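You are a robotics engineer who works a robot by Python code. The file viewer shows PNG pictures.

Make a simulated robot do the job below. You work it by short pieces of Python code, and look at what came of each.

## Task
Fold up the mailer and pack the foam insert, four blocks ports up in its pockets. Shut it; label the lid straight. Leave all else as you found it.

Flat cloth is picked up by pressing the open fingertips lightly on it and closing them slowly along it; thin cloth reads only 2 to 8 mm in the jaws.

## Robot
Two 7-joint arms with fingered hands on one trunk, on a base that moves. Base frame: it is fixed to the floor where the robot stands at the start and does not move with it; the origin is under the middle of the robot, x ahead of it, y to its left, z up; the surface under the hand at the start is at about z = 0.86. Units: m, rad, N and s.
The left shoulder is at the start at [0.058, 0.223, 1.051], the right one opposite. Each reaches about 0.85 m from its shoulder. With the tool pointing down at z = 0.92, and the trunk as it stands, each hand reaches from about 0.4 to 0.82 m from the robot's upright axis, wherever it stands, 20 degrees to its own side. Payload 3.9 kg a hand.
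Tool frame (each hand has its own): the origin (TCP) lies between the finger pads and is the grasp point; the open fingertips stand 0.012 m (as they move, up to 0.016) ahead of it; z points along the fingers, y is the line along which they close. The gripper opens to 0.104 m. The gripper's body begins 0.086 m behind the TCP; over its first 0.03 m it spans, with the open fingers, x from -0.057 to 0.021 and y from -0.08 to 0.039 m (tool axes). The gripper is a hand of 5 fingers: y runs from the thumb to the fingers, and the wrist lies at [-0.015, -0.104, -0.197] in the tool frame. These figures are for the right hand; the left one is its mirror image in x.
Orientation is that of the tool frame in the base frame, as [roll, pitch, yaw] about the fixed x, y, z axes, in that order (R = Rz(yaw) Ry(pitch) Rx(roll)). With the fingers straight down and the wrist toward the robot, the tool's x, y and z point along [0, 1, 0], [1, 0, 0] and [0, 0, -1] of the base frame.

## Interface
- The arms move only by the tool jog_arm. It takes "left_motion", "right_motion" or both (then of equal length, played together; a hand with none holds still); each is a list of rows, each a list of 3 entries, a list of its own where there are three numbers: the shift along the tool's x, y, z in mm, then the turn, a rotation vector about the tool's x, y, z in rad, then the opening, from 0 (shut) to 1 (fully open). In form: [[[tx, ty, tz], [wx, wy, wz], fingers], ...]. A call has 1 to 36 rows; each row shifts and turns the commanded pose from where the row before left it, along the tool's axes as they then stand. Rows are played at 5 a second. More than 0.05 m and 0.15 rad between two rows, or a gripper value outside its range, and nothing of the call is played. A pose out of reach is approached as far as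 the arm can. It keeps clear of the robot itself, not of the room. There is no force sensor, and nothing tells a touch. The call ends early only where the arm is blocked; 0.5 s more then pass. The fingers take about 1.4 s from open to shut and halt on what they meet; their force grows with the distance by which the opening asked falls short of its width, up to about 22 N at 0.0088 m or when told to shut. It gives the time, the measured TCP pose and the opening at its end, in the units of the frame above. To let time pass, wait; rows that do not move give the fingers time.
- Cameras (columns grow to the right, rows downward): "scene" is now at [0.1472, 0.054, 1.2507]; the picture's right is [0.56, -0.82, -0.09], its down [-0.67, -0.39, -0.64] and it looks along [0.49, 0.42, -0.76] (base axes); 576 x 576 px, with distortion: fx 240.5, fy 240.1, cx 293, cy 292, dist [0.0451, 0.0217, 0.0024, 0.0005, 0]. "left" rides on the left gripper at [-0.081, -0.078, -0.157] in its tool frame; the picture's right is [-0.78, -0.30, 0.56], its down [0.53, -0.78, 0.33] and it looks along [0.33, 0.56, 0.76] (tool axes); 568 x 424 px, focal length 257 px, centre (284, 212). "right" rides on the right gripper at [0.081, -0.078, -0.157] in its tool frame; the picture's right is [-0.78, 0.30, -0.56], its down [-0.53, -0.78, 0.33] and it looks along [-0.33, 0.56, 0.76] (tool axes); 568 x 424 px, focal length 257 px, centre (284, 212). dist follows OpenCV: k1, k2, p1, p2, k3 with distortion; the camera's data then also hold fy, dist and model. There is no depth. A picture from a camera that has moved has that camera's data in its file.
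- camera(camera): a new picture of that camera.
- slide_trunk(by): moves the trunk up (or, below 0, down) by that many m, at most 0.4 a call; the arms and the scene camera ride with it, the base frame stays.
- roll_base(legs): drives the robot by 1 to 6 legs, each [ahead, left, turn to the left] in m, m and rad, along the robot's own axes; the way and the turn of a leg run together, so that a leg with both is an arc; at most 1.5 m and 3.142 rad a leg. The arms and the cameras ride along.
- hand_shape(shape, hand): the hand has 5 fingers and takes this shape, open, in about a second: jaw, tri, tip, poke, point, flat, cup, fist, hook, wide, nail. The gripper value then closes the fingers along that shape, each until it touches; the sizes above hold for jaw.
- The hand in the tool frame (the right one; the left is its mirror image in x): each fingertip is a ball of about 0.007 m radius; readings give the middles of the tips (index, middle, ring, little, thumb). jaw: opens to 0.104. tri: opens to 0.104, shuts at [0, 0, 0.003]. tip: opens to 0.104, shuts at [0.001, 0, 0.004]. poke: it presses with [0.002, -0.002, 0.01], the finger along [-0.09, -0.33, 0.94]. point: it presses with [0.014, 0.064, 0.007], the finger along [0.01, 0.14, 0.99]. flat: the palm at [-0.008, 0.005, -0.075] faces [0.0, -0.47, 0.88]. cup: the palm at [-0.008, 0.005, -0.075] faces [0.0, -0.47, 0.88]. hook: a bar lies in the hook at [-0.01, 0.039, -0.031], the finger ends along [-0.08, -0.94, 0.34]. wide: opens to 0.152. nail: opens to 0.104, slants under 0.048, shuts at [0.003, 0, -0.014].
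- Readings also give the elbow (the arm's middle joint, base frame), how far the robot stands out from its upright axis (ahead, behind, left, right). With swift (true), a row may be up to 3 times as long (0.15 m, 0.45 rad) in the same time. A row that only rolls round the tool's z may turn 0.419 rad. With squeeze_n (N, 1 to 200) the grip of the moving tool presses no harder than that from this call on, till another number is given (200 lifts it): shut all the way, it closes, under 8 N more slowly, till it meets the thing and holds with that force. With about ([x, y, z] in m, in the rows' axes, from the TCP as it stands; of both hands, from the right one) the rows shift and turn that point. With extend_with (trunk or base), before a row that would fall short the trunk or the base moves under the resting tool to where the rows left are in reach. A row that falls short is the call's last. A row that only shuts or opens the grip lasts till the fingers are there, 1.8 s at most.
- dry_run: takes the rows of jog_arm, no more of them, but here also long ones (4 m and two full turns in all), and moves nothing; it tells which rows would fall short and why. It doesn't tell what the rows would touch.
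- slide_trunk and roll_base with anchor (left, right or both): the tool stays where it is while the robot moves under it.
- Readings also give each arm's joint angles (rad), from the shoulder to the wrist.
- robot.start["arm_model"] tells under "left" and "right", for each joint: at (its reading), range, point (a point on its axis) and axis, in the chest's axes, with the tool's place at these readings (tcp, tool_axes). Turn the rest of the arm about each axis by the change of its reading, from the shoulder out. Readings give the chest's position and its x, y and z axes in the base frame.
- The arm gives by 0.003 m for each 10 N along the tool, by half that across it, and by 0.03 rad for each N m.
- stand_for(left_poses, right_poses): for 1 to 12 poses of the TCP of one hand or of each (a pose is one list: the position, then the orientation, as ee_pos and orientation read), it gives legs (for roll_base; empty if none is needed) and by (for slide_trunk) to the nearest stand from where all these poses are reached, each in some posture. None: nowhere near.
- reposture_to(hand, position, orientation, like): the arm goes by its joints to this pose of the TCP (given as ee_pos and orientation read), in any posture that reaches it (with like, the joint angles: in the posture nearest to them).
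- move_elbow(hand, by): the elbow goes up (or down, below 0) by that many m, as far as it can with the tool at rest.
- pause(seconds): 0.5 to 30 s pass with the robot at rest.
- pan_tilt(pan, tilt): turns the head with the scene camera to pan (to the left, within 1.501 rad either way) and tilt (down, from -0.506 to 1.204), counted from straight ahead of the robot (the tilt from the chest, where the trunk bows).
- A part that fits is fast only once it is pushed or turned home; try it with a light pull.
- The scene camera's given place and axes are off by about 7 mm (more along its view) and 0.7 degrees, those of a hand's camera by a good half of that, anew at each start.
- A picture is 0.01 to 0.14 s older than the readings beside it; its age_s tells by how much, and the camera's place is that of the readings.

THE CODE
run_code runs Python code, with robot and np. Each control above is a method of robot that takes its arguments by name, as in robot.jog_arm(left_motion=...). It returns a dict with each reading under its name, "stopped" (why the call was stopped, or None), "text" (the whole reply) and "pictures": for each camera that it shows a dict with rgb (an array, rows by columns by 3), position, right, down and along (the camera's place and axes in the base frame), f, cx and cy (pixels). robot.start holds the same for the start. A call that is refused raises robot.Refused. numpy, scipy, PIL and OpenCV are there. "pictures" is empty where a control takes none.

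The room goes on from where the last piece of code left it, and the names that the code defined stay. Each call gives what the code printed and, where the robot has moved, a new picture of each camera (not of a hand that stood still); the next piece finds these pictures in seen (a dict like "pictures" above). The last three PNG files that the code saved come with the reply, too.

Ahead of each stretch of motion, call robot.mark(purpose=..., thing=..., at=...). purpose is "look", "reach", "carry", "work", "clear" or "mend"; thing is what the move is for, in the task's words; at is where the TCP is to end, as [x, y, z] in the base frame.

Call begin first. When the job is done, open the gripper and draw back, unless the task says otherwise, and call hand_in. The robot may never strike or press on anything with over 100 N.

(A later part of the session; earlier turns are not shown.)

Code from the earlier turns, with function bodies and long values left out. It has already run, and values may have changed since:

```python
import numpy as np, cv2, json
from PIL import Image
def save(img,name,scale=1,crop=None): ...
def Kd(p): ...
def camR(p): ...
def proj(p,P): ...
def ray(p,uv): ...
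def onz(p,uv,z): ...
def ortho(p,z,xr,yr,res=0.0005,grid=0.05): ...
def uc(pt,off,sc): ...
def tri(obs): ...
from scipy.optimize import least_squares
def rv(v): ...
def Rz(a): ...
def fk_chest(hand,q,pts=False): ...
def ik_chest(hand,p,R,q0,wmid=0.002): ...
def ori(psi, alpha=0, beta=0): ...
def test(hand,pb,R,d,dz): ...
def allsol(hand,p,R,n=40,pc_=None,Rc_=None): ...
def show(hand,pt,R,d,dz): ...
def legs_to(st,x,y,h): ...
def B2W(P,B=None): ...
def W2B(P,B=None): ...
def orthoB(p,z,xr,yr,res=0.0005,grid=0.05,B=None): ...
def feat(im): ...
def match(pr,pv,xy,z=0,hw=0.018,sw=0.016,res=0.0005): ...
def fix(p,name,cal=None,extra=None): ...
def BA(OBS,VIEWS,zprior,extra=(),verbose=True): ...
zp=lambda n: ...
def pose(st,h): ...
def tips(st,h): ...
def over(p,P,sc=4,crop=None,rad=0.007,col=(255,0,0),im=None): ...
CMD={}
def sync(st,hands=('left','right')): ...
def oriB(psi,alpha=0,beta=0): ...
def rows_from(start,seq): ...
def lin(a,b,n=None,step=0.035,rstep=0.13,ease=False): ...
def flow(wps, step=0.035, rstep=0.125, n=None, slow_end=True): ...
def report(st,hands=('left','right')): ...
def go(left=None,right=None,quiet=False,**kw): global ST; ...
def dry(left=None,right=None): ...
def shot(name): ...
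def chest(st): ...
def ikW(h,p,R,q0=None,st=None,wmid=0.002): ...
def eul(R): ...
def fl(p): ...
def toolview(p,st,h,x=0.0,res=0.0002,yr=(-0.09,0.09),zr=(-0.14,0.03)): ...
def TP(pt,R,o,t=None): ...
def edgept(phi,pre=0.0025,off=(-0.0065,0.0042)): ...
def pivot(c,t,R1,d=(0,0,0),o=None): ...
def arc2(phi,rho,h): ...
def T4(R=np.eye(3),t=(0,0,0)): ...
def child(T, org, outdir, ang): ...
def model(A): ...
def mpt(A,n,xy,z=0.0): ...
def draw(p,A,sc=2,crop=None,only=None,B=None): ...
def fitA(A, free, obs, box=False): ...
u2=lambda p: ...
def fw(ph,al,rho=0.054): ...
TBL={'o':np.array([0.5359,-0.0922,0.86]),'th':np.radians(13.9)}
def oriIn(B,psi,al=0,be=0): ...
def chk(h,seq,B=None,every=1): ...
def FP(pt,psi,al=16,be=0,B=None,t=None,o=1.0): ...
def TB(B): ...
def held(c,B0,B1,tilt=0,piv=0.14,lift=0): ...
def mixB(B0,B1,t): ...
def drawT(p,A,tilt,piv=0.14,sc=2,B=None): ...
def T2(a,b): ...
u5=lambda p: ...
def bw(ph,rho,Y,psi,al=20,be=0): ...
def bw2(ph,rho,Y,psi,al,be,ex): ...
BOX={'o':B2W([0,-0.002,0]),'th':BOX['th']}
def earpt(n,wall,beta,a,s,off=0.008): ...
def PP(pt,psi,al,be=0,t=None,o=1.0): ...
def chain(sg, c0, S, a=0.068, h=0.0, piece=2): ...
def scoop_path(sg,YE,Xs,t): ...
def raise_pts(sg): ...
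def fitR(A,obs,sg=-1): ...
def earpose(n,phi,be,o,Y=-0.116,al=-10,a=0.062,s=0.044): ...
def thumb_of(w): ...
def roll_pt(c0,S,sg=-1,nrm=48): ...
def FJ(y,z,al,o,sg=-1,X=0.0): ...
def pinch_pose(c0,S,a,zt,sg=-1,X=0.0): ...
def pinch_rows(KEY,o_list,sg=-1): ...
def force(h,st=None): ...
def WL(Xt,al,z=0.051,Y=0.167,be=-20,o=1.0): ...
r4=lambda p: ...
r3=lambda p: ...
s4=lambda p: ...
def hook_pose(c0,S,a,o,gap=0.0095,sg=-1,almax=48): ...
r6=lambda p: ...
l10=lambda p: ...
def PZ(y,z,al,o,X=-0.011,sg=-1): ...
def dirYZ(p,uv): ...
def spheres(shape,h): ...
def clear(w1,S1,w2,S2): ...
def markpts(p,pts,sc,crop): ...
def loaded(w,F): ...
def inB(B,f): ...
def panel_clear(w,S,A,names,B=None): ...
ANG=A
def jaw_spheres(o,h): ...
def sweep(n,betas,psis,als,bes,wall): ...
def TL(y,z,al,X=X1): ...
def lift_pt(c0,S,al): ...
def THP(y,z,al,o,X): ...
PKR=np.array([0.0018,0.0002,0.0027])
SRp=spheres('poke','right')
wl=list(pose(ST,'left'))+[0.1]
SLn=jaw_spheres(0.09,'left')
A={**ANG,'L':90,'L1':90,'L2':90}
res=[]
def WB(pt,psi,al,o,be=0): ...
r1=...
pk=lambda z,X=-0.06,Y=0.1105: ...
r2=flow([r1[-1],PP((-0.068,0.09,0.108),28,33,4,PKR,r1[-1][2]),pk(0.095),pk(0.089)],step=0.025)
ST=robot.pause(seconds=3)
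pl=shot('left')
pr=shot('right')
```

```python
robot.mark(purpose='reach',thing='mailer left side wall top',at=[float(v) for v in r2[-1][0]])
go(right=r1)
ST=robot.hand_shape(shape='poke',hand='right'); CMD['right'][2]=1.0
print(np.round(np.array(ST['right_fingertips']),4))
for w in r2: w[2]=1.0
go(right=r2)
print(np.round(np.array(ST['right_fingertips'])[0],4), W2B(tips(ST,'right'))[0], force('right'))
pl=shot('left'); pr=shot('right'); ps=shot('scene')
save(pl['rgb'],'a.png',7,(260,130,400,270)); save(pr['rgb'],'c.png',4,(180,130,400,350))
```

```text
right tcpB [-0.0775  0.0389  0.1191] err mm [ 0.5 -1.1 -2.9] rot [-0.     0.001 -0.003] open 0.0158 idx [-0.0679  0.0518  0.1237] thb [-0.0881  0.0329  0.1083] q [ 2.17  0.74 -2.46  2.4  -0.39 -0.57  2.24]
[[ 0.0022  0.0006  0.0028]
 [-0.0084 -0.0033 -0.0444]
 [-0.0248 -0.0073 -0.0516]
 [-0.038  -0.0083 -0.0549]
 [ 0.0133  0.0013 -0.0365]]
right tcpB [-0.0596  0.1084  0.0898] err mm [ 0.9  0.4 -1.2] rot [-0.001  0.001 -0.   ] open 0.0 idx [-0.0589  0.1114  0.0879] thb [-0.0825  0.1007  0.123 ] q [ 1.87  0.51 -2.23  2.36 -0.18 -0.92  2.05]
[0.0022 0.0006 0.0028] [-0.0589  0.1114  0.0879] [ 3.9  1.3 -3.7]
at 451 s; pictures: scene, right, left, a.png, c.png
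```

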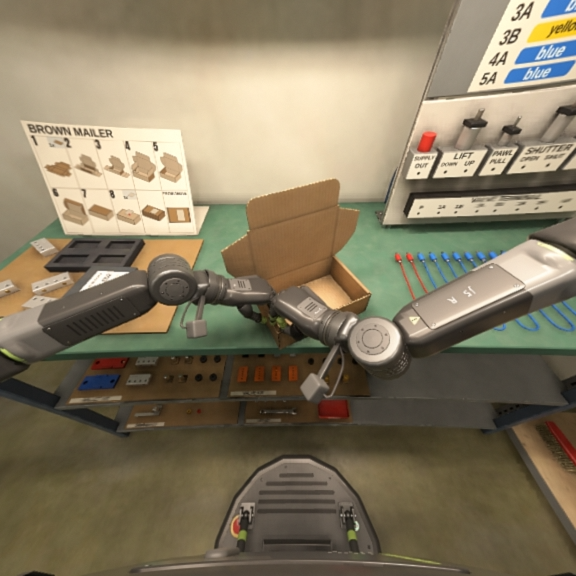

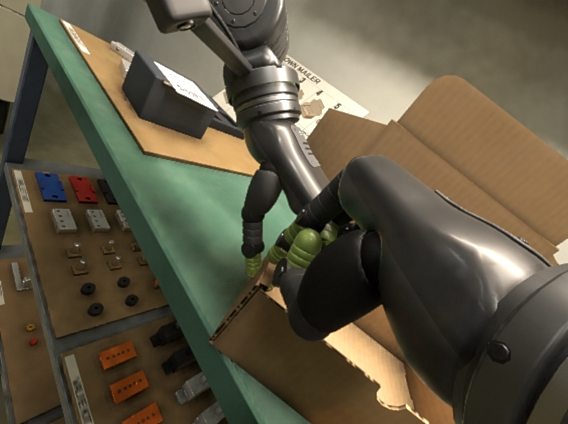

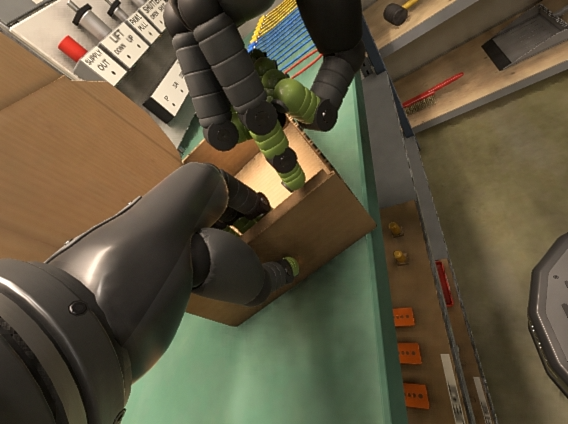

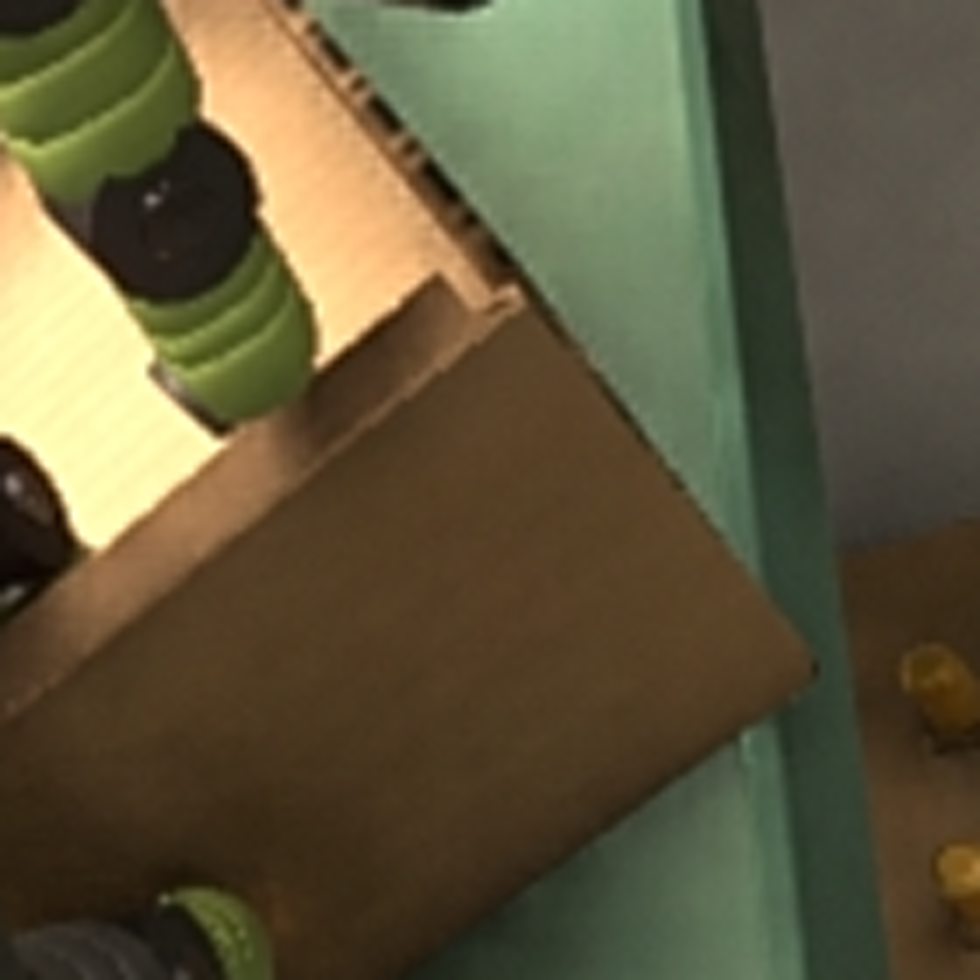

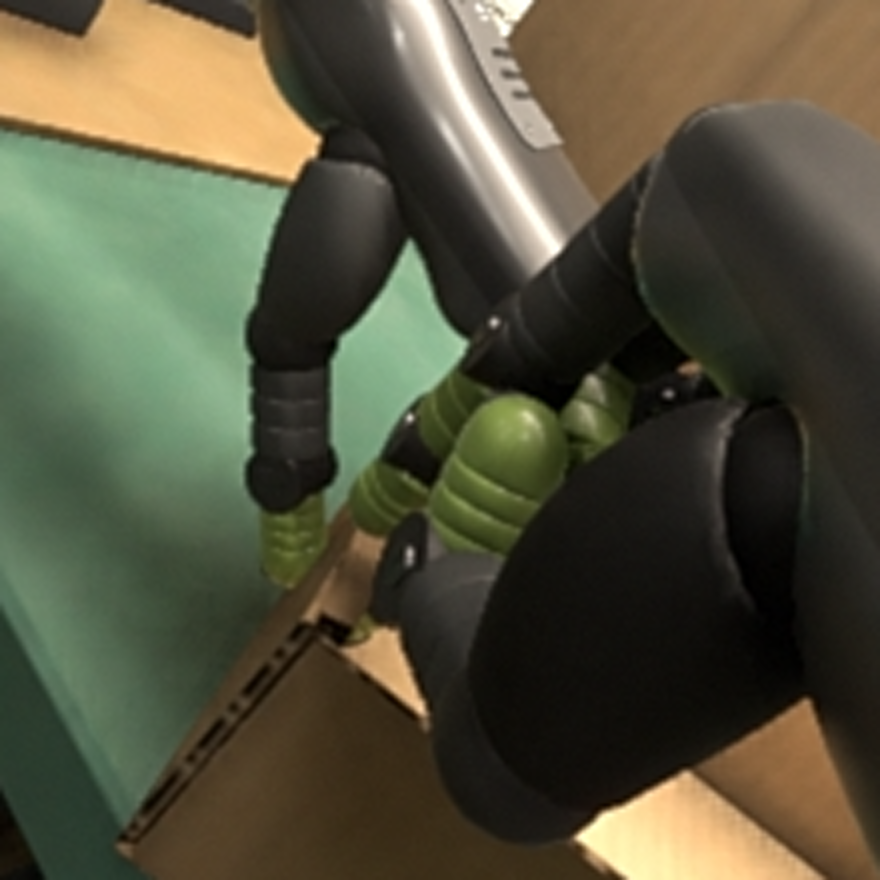

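```python
A={**ANG,'L':90,'L1':90,'L2':90}
Image.fromarray(draw(ps,A,5,(205,170,385,360),only=['L','F','R','TU','D','B'])).save('b.png')
Image.fromarray(draw(pl,A,3,(170,100,450,380),only=['L','F','R'])).save('a.png')
Image.fromarray(draw(pr,A,2,(0,0,568,424),only=['L','F','R','TU','D'])).save('c.png')
```

```text
at 451 s; pictures: b.png, a.png, c.png
```

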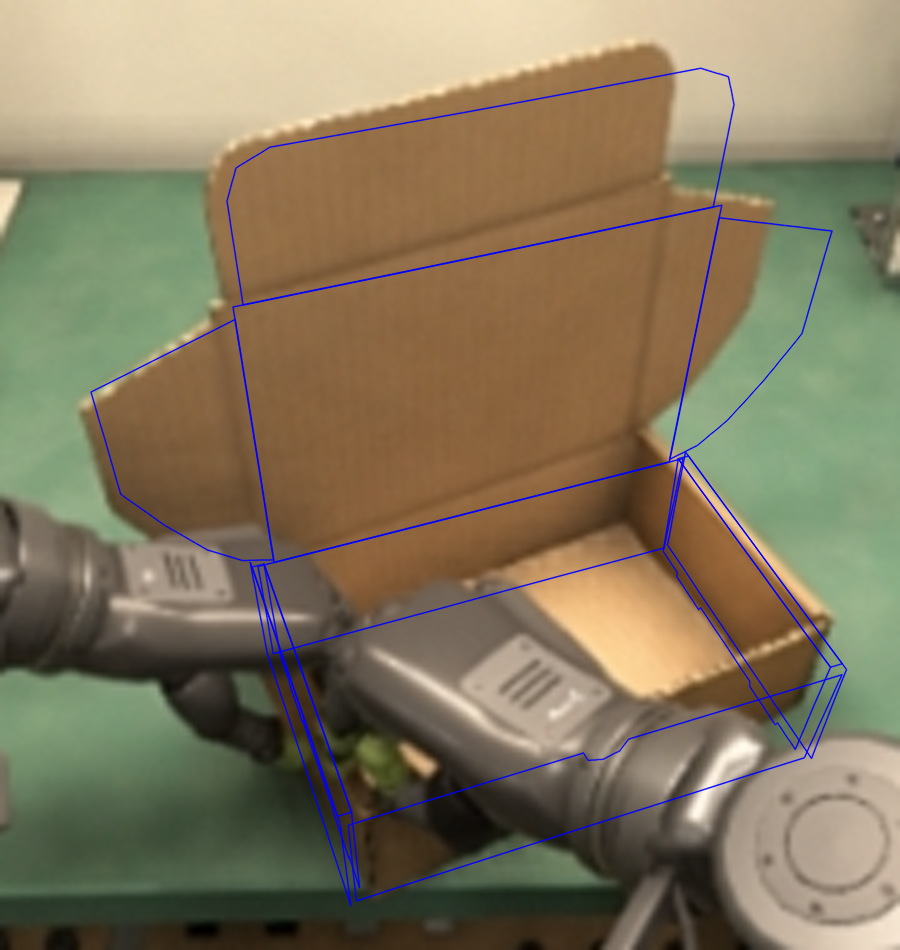

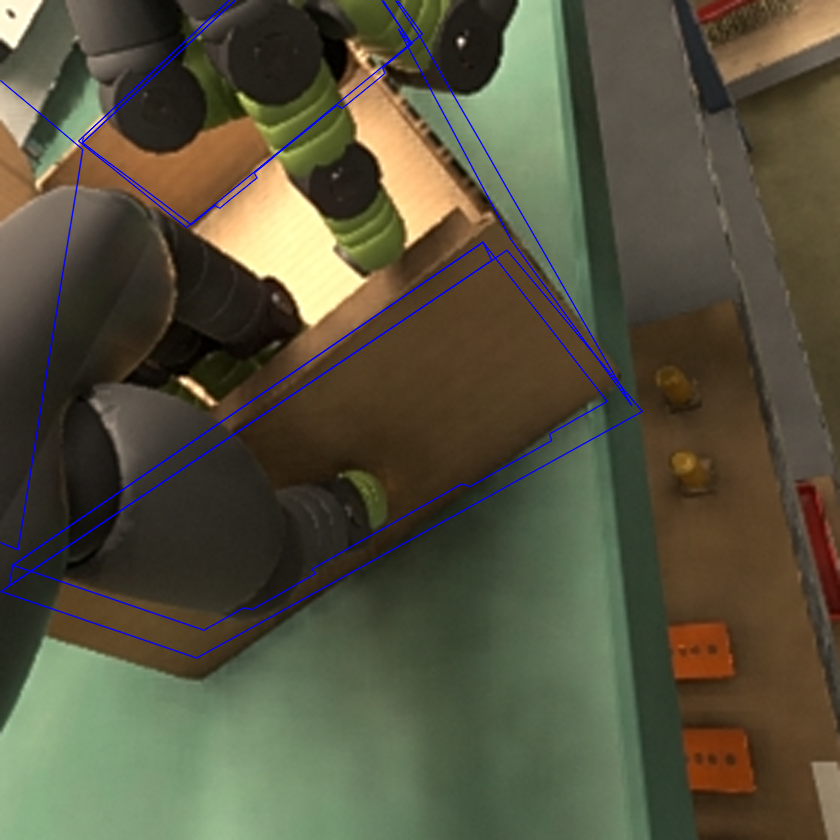

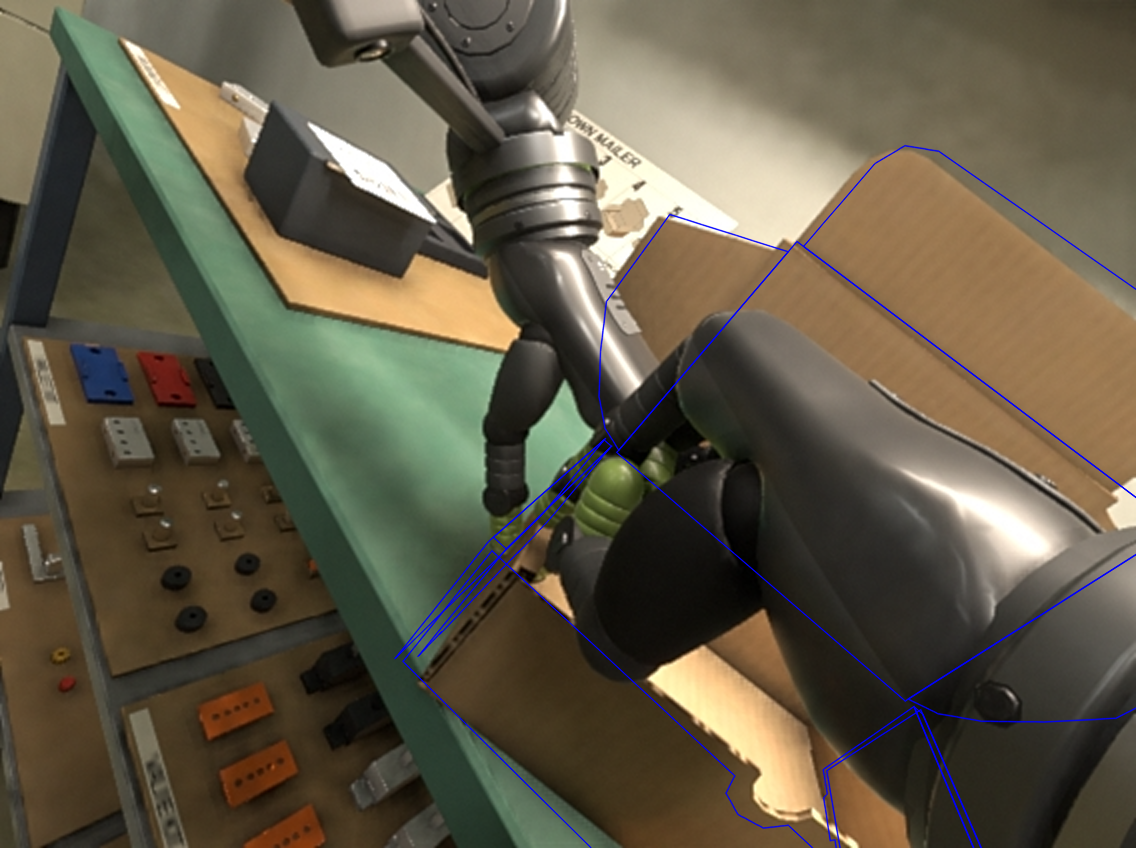

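```python
def fit6(obs,free=(0,1,2,3,4,5),B=None):
    # obs: (picture, point in box frame, pixel)
    def un(x):
        v=np.zeros(6); v[list(free)]=x; return v[:3]/1000,rv(np.radians(v[3:]))
    def f(x):
        t,R=un(x); return np.concatenate([proj(p,B2W(R@np.array(P)+t,B))[0]-uv for p,P,uv in obs])
    r_=least_squares(f,np.zeros(len(free))); v=np.zeros(6); v[list(free)]=r_.x
    print('t mm, rot deg',np.round(v,1),'res',np.round(r_.fun,1)); return v
cs=lambda u,v:uc((u,v),(205,170),5); cl=lambda u,v:uc((u,v),(170,100),3); cr=lambda u,v:uc((u,v),(0,0),2)
obs=[(ps,mpt(A,'LID',(0.150,0.107)),cs(215,302)),(ps,mpt(A,'LID',(0.150,-0.107)),cs(668,178)),(ps,mpt(A,'DR',(0.061,0.124)),cs(774,203)),(ps,mpt(A,'DL',(0.061,-0.124)),cs(80,407)),
(ps,(-0.078,-0.119,0.0735),cs(833,622)),(ps,(0.0753,-0.111,0.0035),cs(628,523)),
(pl,(-0.078,0.119,0.0730),cl(490,214)),(pl,(-0.078,0.119,0.002),cl(620,378)),(pl,(0.078,0.119,0.002),cl(200,679)),(pr,(-0.078,0.119,0.002),cr(420,684)),(pr,mpt(A,'DL',(0.061,-0.124)),cr(661,216))]
v=fit6(obs); v=fit6(obs,(0,1,5)); report(ST); print(ST['left_fingertips'])
```

```text
t mm, rot deg [15.1 -3.7 -2.4  0.1  0.3  7.3] res [ 1.5  1.7  1.8  0.5  0.5 -0.7  1.  -0.1  0.3 -1.6 -0.5 -0.  -1.8  1.  -0.  -0.3  1.5 -0.2 -1.   0.  -0.6 -2. ]
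t mm, rot deg [14.2 -3.1  0.   0.   0.   7.1] res [ 1.1  1.2  2.3 -0.2  1.1 -1.4  0.4 -0.5  0.6 -1.7 -0.3 -0.5 -1.4 -0.5  0.1 -0.8 -0.1 -0.7 -1.1 -1.5  0.  -4.7]
left tcpB [-0.0098  0.1143  0.0355] err mm [ 1.2 -0.2 -0.6] rot [ 0.001 -0.001  0.001] open 0.0052 idx [-0.0168  0.1028  0.0344] thb [-0.0096  0.1219  0.0309] q [ 1.09  0.86 -1.2   1.99  1.43 -0.79 -0.26]
right tcpB [-0.0596  0.1084  0.0898] err mm [ 0.9  0.4 -1.2] rot [-0.001  0.001 -0.   ] open 0.0 idx [-0.0589  0.1114  0.0879] thb [-0.0825  0.1007  0.123 ] q [ 1.87  0.51 -2.23  2.36 -0.18 -0.92  2.05]
[[-0.0071, 0.011, 0.0038], [0.0112, 0.0089, 0.0031], [0.0268, 0.0092, -0.0006], [0.0423, 0.0086, -0.0125], [0.0002, -0.0084, 0.0027]]
at 451 s; pictures: none, as the robot has not moved
```

```python
BOX.update(o=B2W((0.0142,-0.0031,0)),th=BOX['th']+np.radians(7.1))
pl=shot('left'); pr=shot('right')
save(pr['rgb'],'c.png',14,(240,240,300,305)); save(pl['rgb'],'a.png',14,(275,150,345,210))
print(W2B(tips(ST,'right'))[0], W2B(tips(ST,'left')))
for P in [(-0.0745,0.1118,0.0772),(-0.078,0.119,0.073)]:
    print((proj(pr,B2W(P))[0]-[240,240]+0.5)*14,(proj(pl,B2W(P))[0]-[275,150]+0.5)*14)
t=tips(ST,'right')[0]; print((proj(pr,t)[0]-[240,240]+0.5)*14,(proj(pl,t)[0]-[275,150]+0.5)*14)
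print(W2B(B2W((-0.078,0.119,0)),TBL),W2B(B2W((-0.06,0.111,0)),TBL))
```

```text
[-0.0584  0.1227  0.0879] [[-0.0177  0.1089  0.0344]
 [ 0.0007  0.1088  0.0346]
 [ 0.0163  0.1075  0.0382]
 [ 0.032   0.1089  0.0497]
 [-0.0081  0.127   0.0309]]
[441.6576 599.7312] [630.015 208.665]
[256.9918 601.0926] [801.3301 292.106 ]
[477.386  173.1429] [287.068  426.9025]
[-0.1768  0.0303  0.    ] [-0.1571  0.031   0.    ]
at 451 s; pictures: c.png, a.png
```

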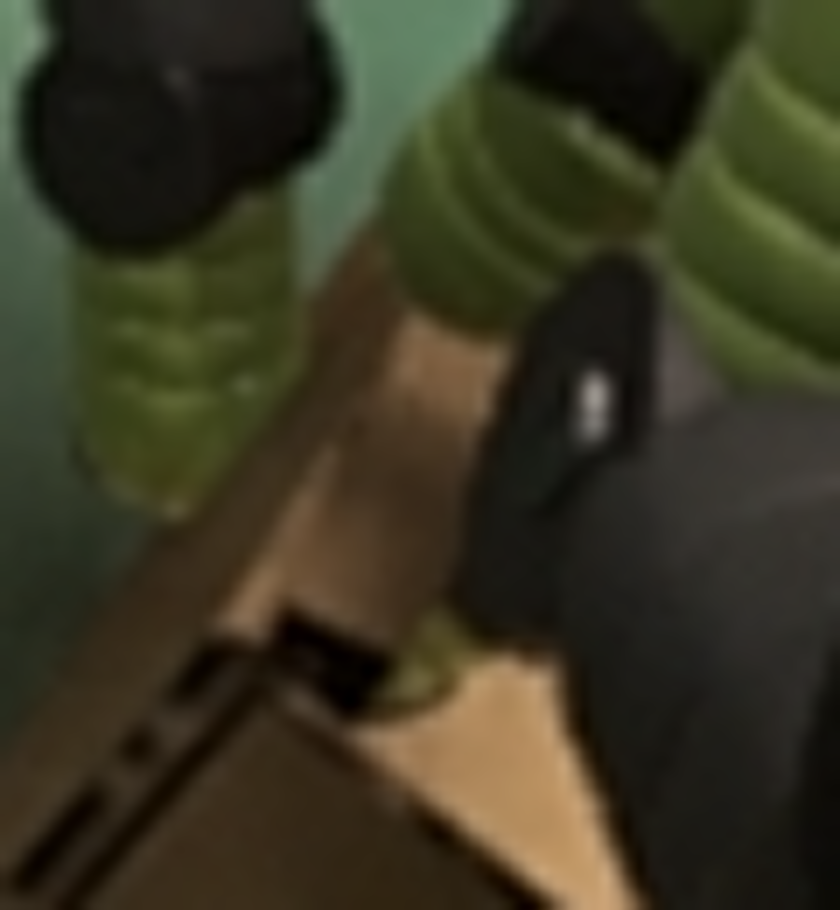

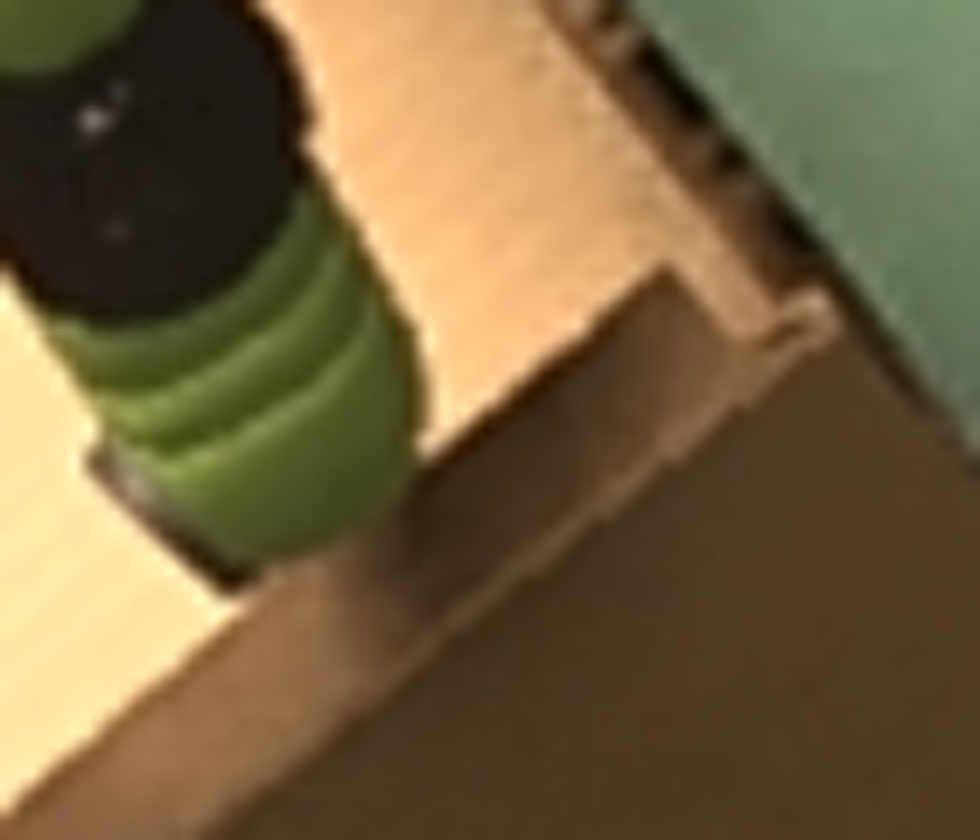

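```python
X_,e=tri([(pr,np.array(uc((388,662),(240,240),14))),(pl,np.array(uc((670,266),(275,150),14)))]); print(W2B(X_),e)
X2,e=tri([(pr,np.array(uc((212,628),(240,240),14))),(pl,np.array(uc((836,322),(275,150),14)))]); print(W2B(X2),e)
X3,e=tri([(pr,np.array(uc((488,228),(240,240),14))),(pl,np.array(uc((285,440),(275,150),14)))]); print('tip',W2B(X3),e, W2B(tips(ST,'right'))[0])
```

```text
[-0.0743  0.1115  0.0726] [array([ 0.5, -0.2]), array([0.5, 0.2])]
[-0.0784  0.1197  0.0707] [array([ 0.3, -0.1]), array([0.4, 0.1])]
tip [-0.0576  0.1203  0.0855] [array([ 0.2, -0.1]), array([0.3, 0.1])] [-0.0584  0.1227  0.0879]
at 451 s; pictures: none, as the robot has not moved
```

```python
BOX.update(o=B2W((-0.0005,0.0025,0)))
Rr=CMD['right'][1]
def pk2(z,X=-0.057,Y=0.1118): return [B2W((X,Y,z))-Rr@PKR,Rr,1.0]
wl=list(pose(ST,'left'))+[0.05]; SLn=jaw_spheres(0.04,'left')
w=CMD['left']; th_=np.array([0,-0.0084,0.003]); c_=w[0]+w[1]@th_
def lt(da,dz):
    R=w[1]@rv(np.array([np.radians(da),0,0])); return [c_-R@th_+np.array([0,0,dz]),R,0.0]
print((lt(5,0)[1]@[0,1,0])[2],(w[1]@[0,1,0])[2])
sgn=1 if (lt(5,0)[1]@[0,1,0])[2]<(w[1]@[0,1,0])[2] else -1
Ls=[lt(0,0),lt(0,0),lt(2*sgn,-0.0005),lt(4*sgn,-0.0015),lt(6*sgn,-0.0025),lt(7*sgn,-0.0035),lt(7*sgn,-0.004)]
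Rs=[pk2(0.088,Y=0.114),pk2(0.084),pk2(0.0805),loaded(pk2(0.080),(0,0,-12)),loaded(pk2(0.0795),(0,0,-24)),loaded(pk2(0.079),(0,0,-34)),loaded(pk2(0.079),(0,0,-40))]
print([round(clear(pk2(0.079),SRp,l,SLn),4) for l in Ls])
robot.mark(purpose='work',thing='mailer left side wall top',at=[float(v) for v in pk2(0.079)[0]])
go(left=Ls,right=Rs)
print(np.round(np.array(ST['right_fingertips'])[0],4), W2B(tips(ST,'right'))[0], force('right'),force('left'))
pl=shot('left'); pr=shot('right')
save(pr['rgb'],'c.png',14,(240,230,300,295)); save(pl['rgb'],'a.png',14,(275,150,345,210))
```

```text
0.14780941112961063 0.23344536385590542
[np.float64(0.0071), np.float64(0.0071), np.float64(0.0069), np.float64(0.0073), np.float64(0.0081), np.float64(0.0089), np.float64(0.0092)]
left tcpB [-0.0086  0.1157  0.0342] err mm [ 1.5 -1.2  3. ] rot [-0.005 -0.007  0.012] open 0.0053 idx [-0.0179  0.1068  0.0314] thb [-0.0074  0.1236  0.0305] q [ 1.15  0.81 -1.23  1.97  1.37 -0.92 -0.16]
right tcpB [-0.0577  0.1105  0.0798] err mm [-2.3 -0.1  9. ] rot [ 0.002 -0.013 -0.001] open 0.0 idx [-0.0564  0.1125  0.0773] thb [-0.0818  0.1056  0.1127] q [ 1.8   0.55 -2.22  2.33 -0.24 -0.9   2.02]
[0.0013 0.0001 0.0032] [-0.0564  0.1125  0.0773] [-0.6  6.  36. ] [ 9.7 -9.1 10.7]
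at 453 s; pictures: scene, right, left, c.png, a.png
```

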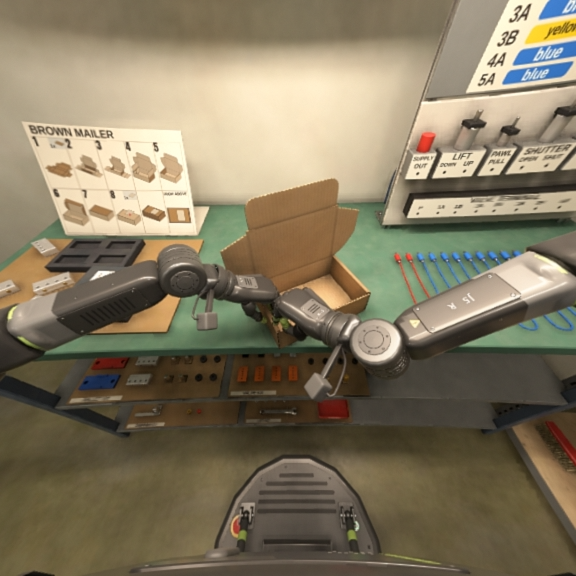

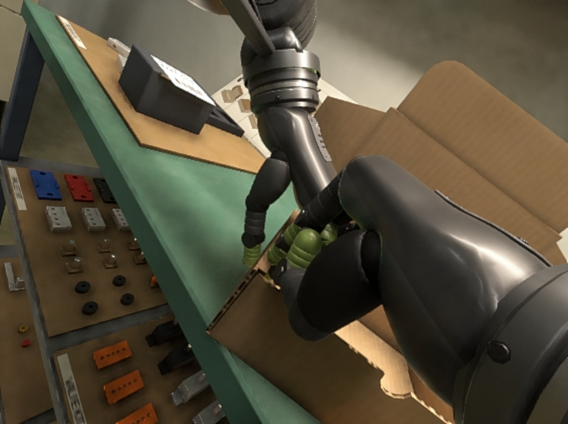

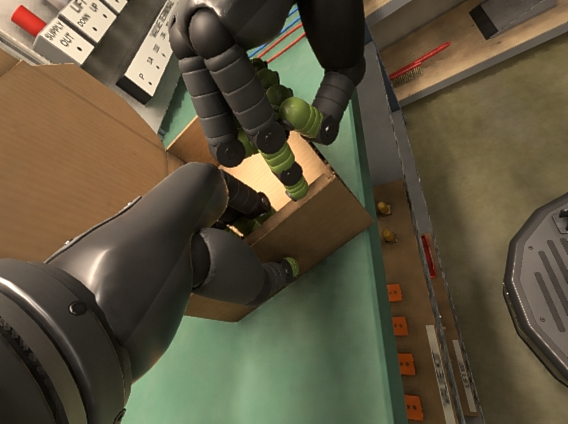

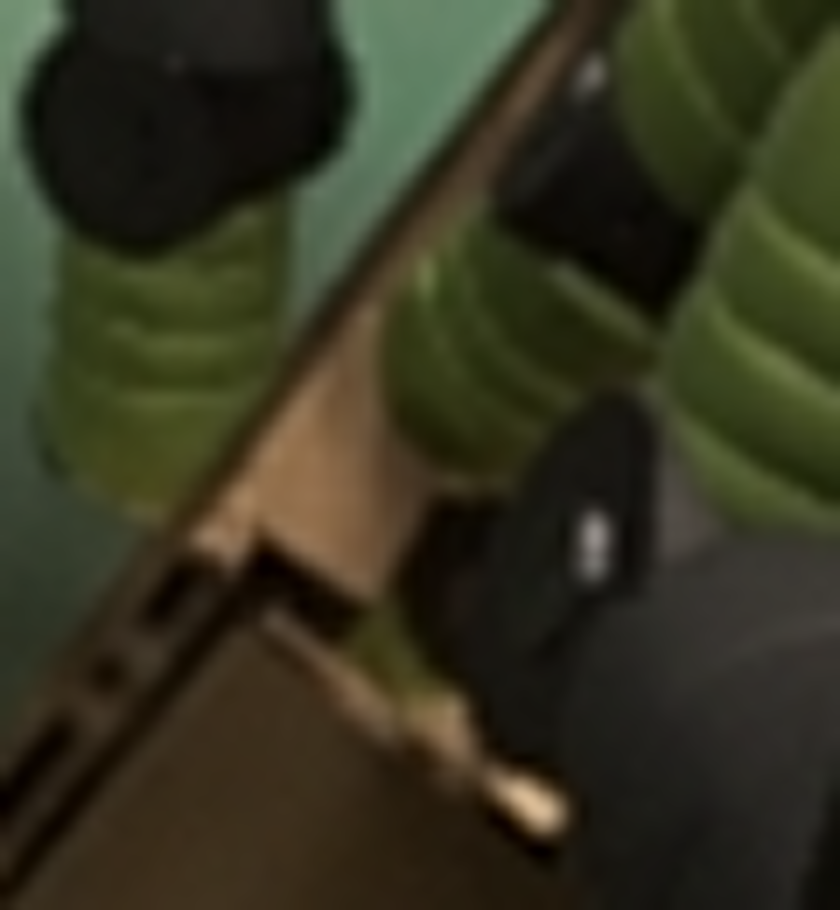

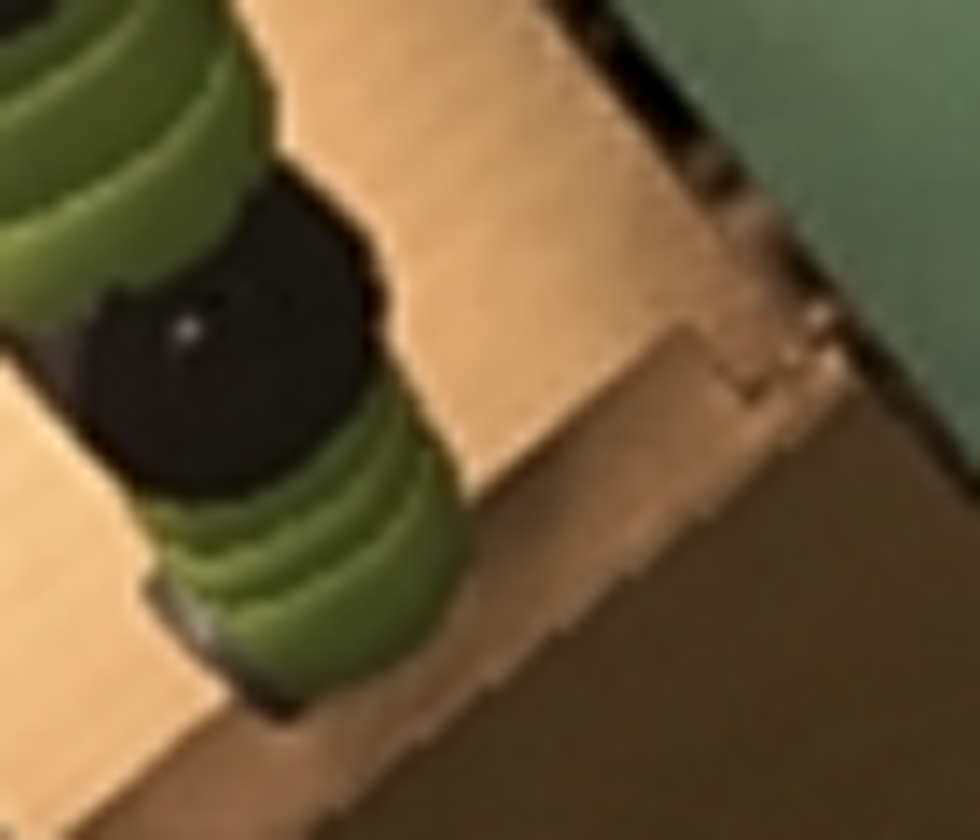

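```python
X_,e=tri([(pr,np.array(uc((368,606),(240,230),14))),(pl,np.array(uc((685,322),(275,150),14)))]); print(W2B(X_),e)
X2,e=tri([(pr,np.array(uc((188,545),(240,230),14))),(pl,np.array(uc((850,372),(275,150),14)))]); print(W2B(X2),e)
X3,e=tri([(pr,np.array(uc((488,372),(240,230),14))),(pl,np.array(uc((330,565),(275,150),14)))]); print('tip',W2B(X3),e, W2B(tips(ST,'right'))[0])
ps=shot('scene'); Image.fromarray(draw(ps,A,5,(205,170,385,360),only=['L','F','R','TU','D','B'])).save('b.png')
```

```text
[-0.0746  0.1114  0.0727] [array([-0.6,  0.1]), array([-0.6, -0.3])]
[-0.0789  0.1199  0.0722] [array([-0.3,  0.1]), array([-0.3, -0.1])]
tip [-0.0563  0.1125  0.0763] [array([-0.4,  0.1]), array([-0.4, -0.2])] [-0.0564  0.1125  0.0773]
at 453 s; pictures: b.png
```

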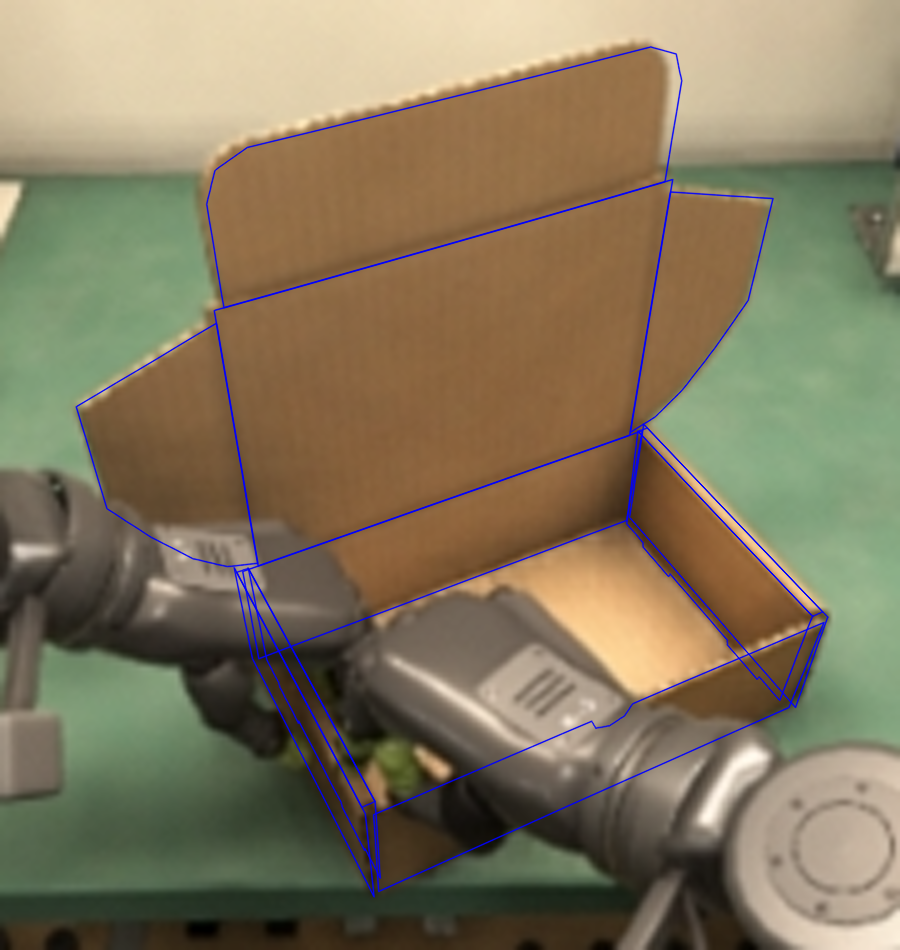

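```python
L0=CMD['left']; Lup=[L0[0]+np.array([0,0,0.003]),L0[1],0.0]
Rs=[loaded(pk2(0.078),(0,0,-46)),loaded(pk2(0.078),(0,0,-48)),loaded(pk2(0.078),(0,0,-48)),loaded(pk2(0.078),(0,0,-25)),pk2(0.082),pk2(0.095,-0.060),pk2(0.108,-0.066,0.106)]
Ls=[L0,L0,L0,L0,Lup,Lup,[Lup[0],Lup[1],0.1]]
go(left=Ls,right=Rs,quiet=True)
Lo=[Lup[0],Lup[1],0.22]
go(left=[Lo,Lo])
print(np.round(np.array(ST['left_fingertips']),4))
pl=shot('left'); pr=shot('right'); ps=shot('scene')
save(pr['rgb'],'c.png',5,(190,170,370,370)); save(pl['rgb'],'a.png',6,(220,140,390,300))
```

```text
left tcpB [-0.0092  0.1182  0.0347] err mm [0.8 1.3 0.5] rot [-0.001  0.003  0.002] open 0.0223 idx [-0.0181  0.0994  0.0324] thb [-0.0066  0.1369  0.0294] q [ 1.15  0.81 -1.23  1.98  1.39 -0.93 -0.17]
[[-0.0065  0.0193  0.0046]
 [ 0.0114  0.0182  0.0046]
 [ 0.0279  0.0197 -0.0006]
 [ 0.0435  0.0207 -0.0129]
 [ 0.0003 -0.0194  0.0031]]
at 456 s; pictures: scene, right, left, c.png, a.png
```

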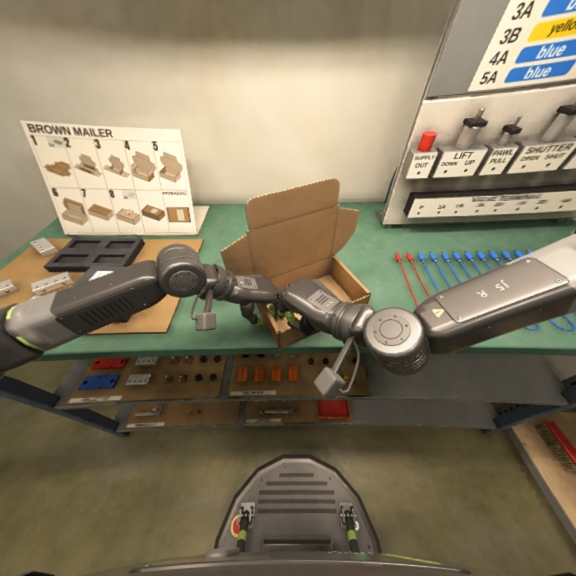

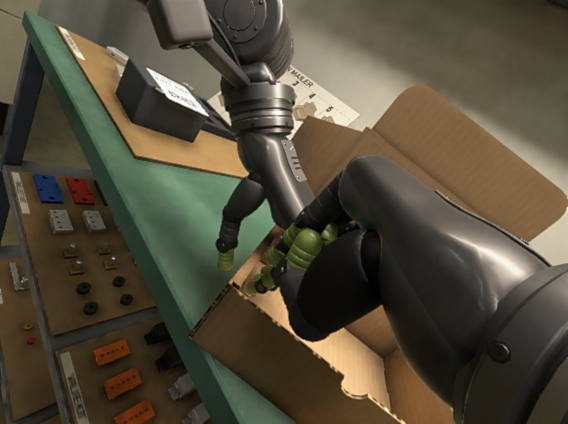

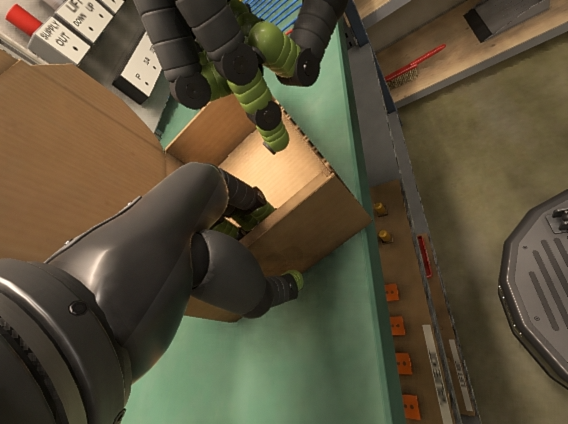

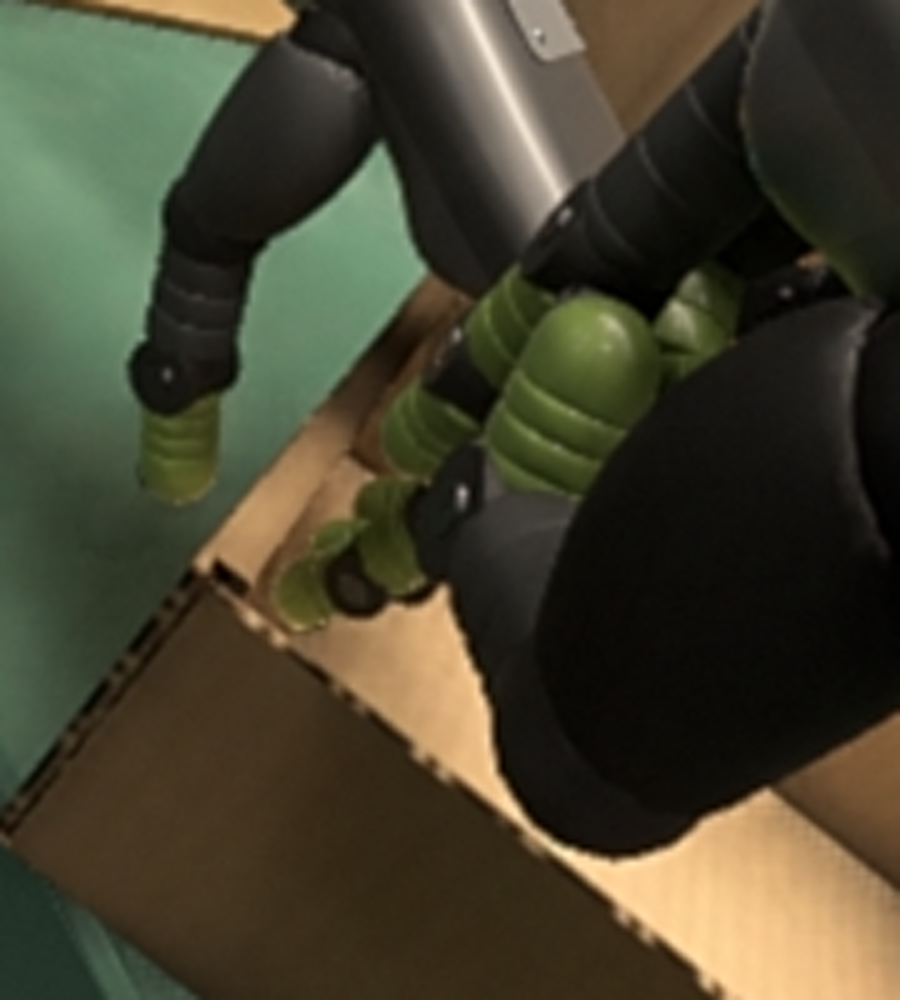

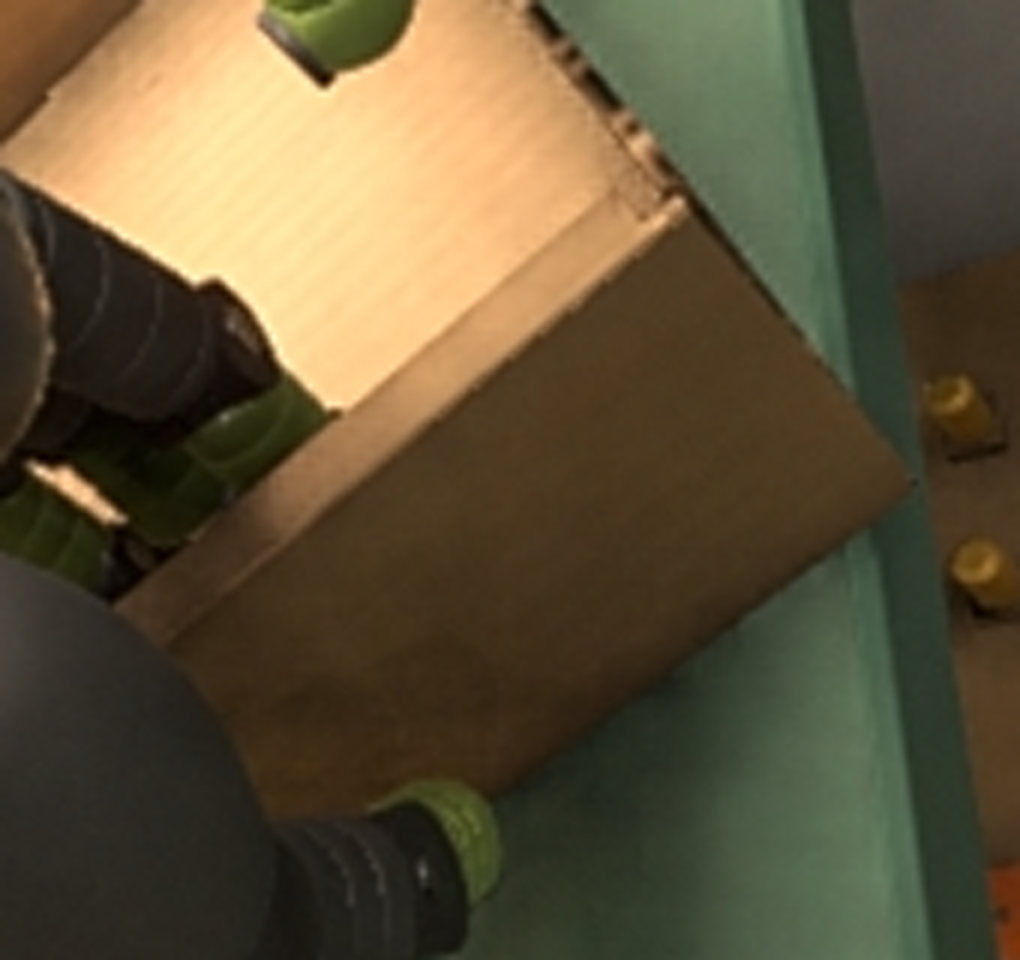

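```python
Image.fromarray(draw(pr,A,5,(190,170,370,370),only=['L2'])).save('c.png')
print(W2B(BOX['o'],TBL),np.degrees(BOX['th']-TBL['th']))
BT={'o':B2W((0.0,0.15,0),TBL),'th':TBL['th']}
def TW(pt,psi,al,o,be=0): return [B2W(pt,TBL),Rz(TBL['th'])@ori(psi,al,be),o]
print(W2B(CMD['right'][0],TBL),W2B(CMD['left'][0],TBL))
print({k:ST[k] for k in ST if 'base' in k or 'chest' in k or 'trunk' in k or 'stand' in k})
```

```text
[-0.056  -0.0403  0.    ] 26.0417473689206
[-0.1616  0.0234  0.11  ] [-0.1163  0.0603  0.0342]
{'trunk travel left (down, up)': [-0.271, 0.121], 'stands out': [0.492, 0.383, 0.52, 0.47], 'chest position': [-0.0042, -0.2257, 1.1575], 'chest axes': [[0.9712, 0.2321, -0.0544], [-0.2325, 0.9726, -0.0003], [0.0529, 0.013, 0.9985]]}
at 456 s; pictures: c.png
```

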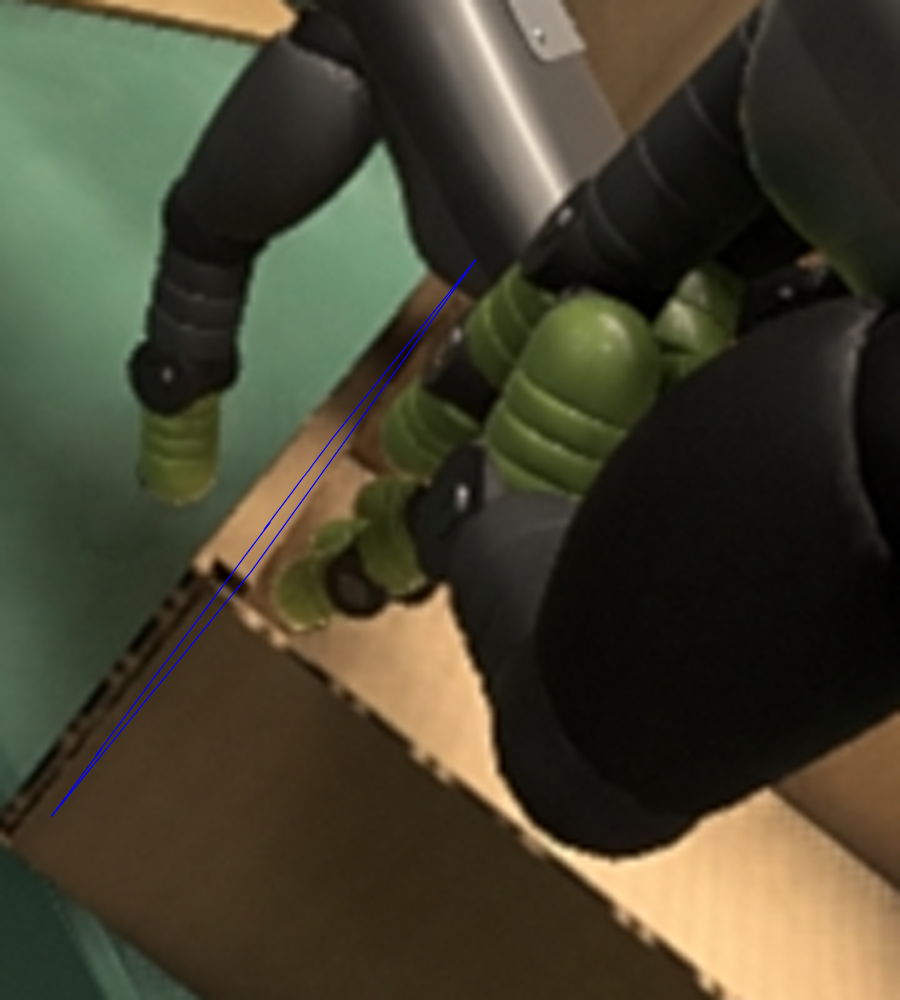

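```python
Lc=[CMD['left'][0],CMD['left'][1],0.0]
B0=dict(BOX)
Wc=[Lc,held(Lc,B0,mixB(B0,BT,0.03),lift=0.010),held(Lc,B0,mixB(B0,BT,0.5),lift=0.018),held(Lc,B0,mixB(B0,BT,0.97),lift=0.012)]
cl_=flow(Wc,step=0.03,rstep=0.07)
Ls=[Lc,Lc,Lc,Lc]+cl_
Rs=flow([CMD['right'],TW((-0.175,-0.01,0.145),52,32,1.0,3),TW((-0.17,-0.2,0.18),54,26,1.0),TW((-0.14,-0.40,0.18),55,20,1.0)],step=0.035)
print(len(Ls),len(Rs)); 
N=max(len(Ls),len(Rs)); Ls+= [Ls[-1]]*(N-len(Ls)); Rs+=[Rs[-1]]*(N-len(Rs))
dry(left=Ls,right=Rs)
print([round(clear(a,SLn,b,SRp),3) for a,b in zip(Ls,Rs)])
```

```text
13 15
every row is in reach
left fingertips at the last pose, as now bent (base frame): [[0.457, 0.139, 0.904], [0.473, 0.142, 0.904], [0.49, 0.143, 0.908], [0.505, 0.145, 0.922], [0.458, 0.177, 0.901]]
right fingertips at the last pose, as now bent (base frame): [[0.495, -0.514, 1.036], [0.498, -0.536, 1.081], [0.511, -0.547, 1.088], [0.521, -0.555, 1.094], [0.485, -0.528, 1.076]]
[np.float64(0.035), np.float64(0.06), np.float64(0.083), np.float64(0.11), np.float64(0.147), np.float64(0.202), np.float64(0.262), np.float64(0.322), np.float64(0.379), np.float64(0.435), np.float64(0.492), np.float64(0.544), np.float64(0.585), np.float64(0.608), np.float64(0.621)]
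at 456 s; pictures: scene
```

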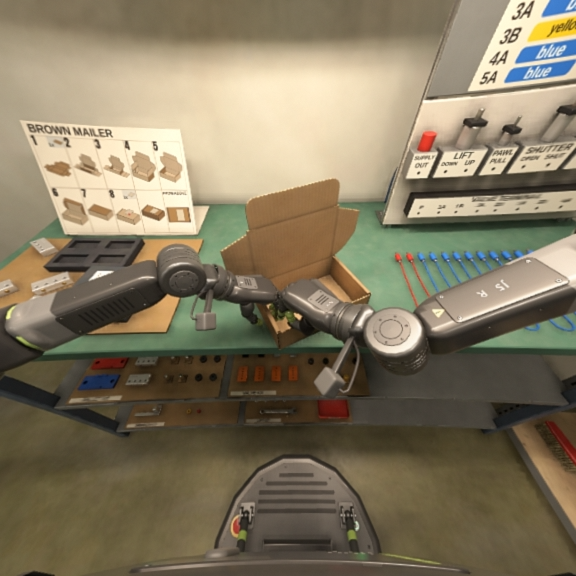

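```python
robot.mark(purpose='carry',thing='mailer',at=[float(v) for v in held(Lc,B0,BT)[0]])
go(left=Ls,right=Rs,squeeze_n=200)
pl=shot('left'); pr=shot('right'); ps=shot('scene')
Bn=mixB(B0,BT,0.97); Bn={'o':Bn['o']+[0,0,0.012],'th':Bn['th']}
Image.fromarray(draw(ps,A,5,(130,160,330,350),only=['L','F','R','TU','D','B'],B=Bn)).save('b.png')
Image.fromarray(draw(pr,A,2,(0,0,568,424),only=['L','F','R','TU','D'],B=Bn)).save('c.png')
```

```text
left tcpB [0.1701 0.2532 0.046 ] err mm [-0.5  1.2 -0.2] rot [ 0.003 -0.004  0.006] open 0.0031 idx [0.1597 0.2474 0.0437] thb [0.1748 0.2616 0.0414] q [ 1.26  0.8  -1.09  1.12  2.   -1.52 -1.41]
right tcpB [-0.2339 -0.2872  0.1791] err mm [-0.5 -0.9 -0.9] rot [-0.001 -0.001 -0.   ] open 0.0 idx [-0.2353 -0.2854  0.1758] thb [-0.252  -0.2901  0.2158] q [ 2.34  1.66 -2.12  1.74  2.34 -1.12 -0.99]
at 461 s; pictures: scene, right, left, b.png, c.png
```

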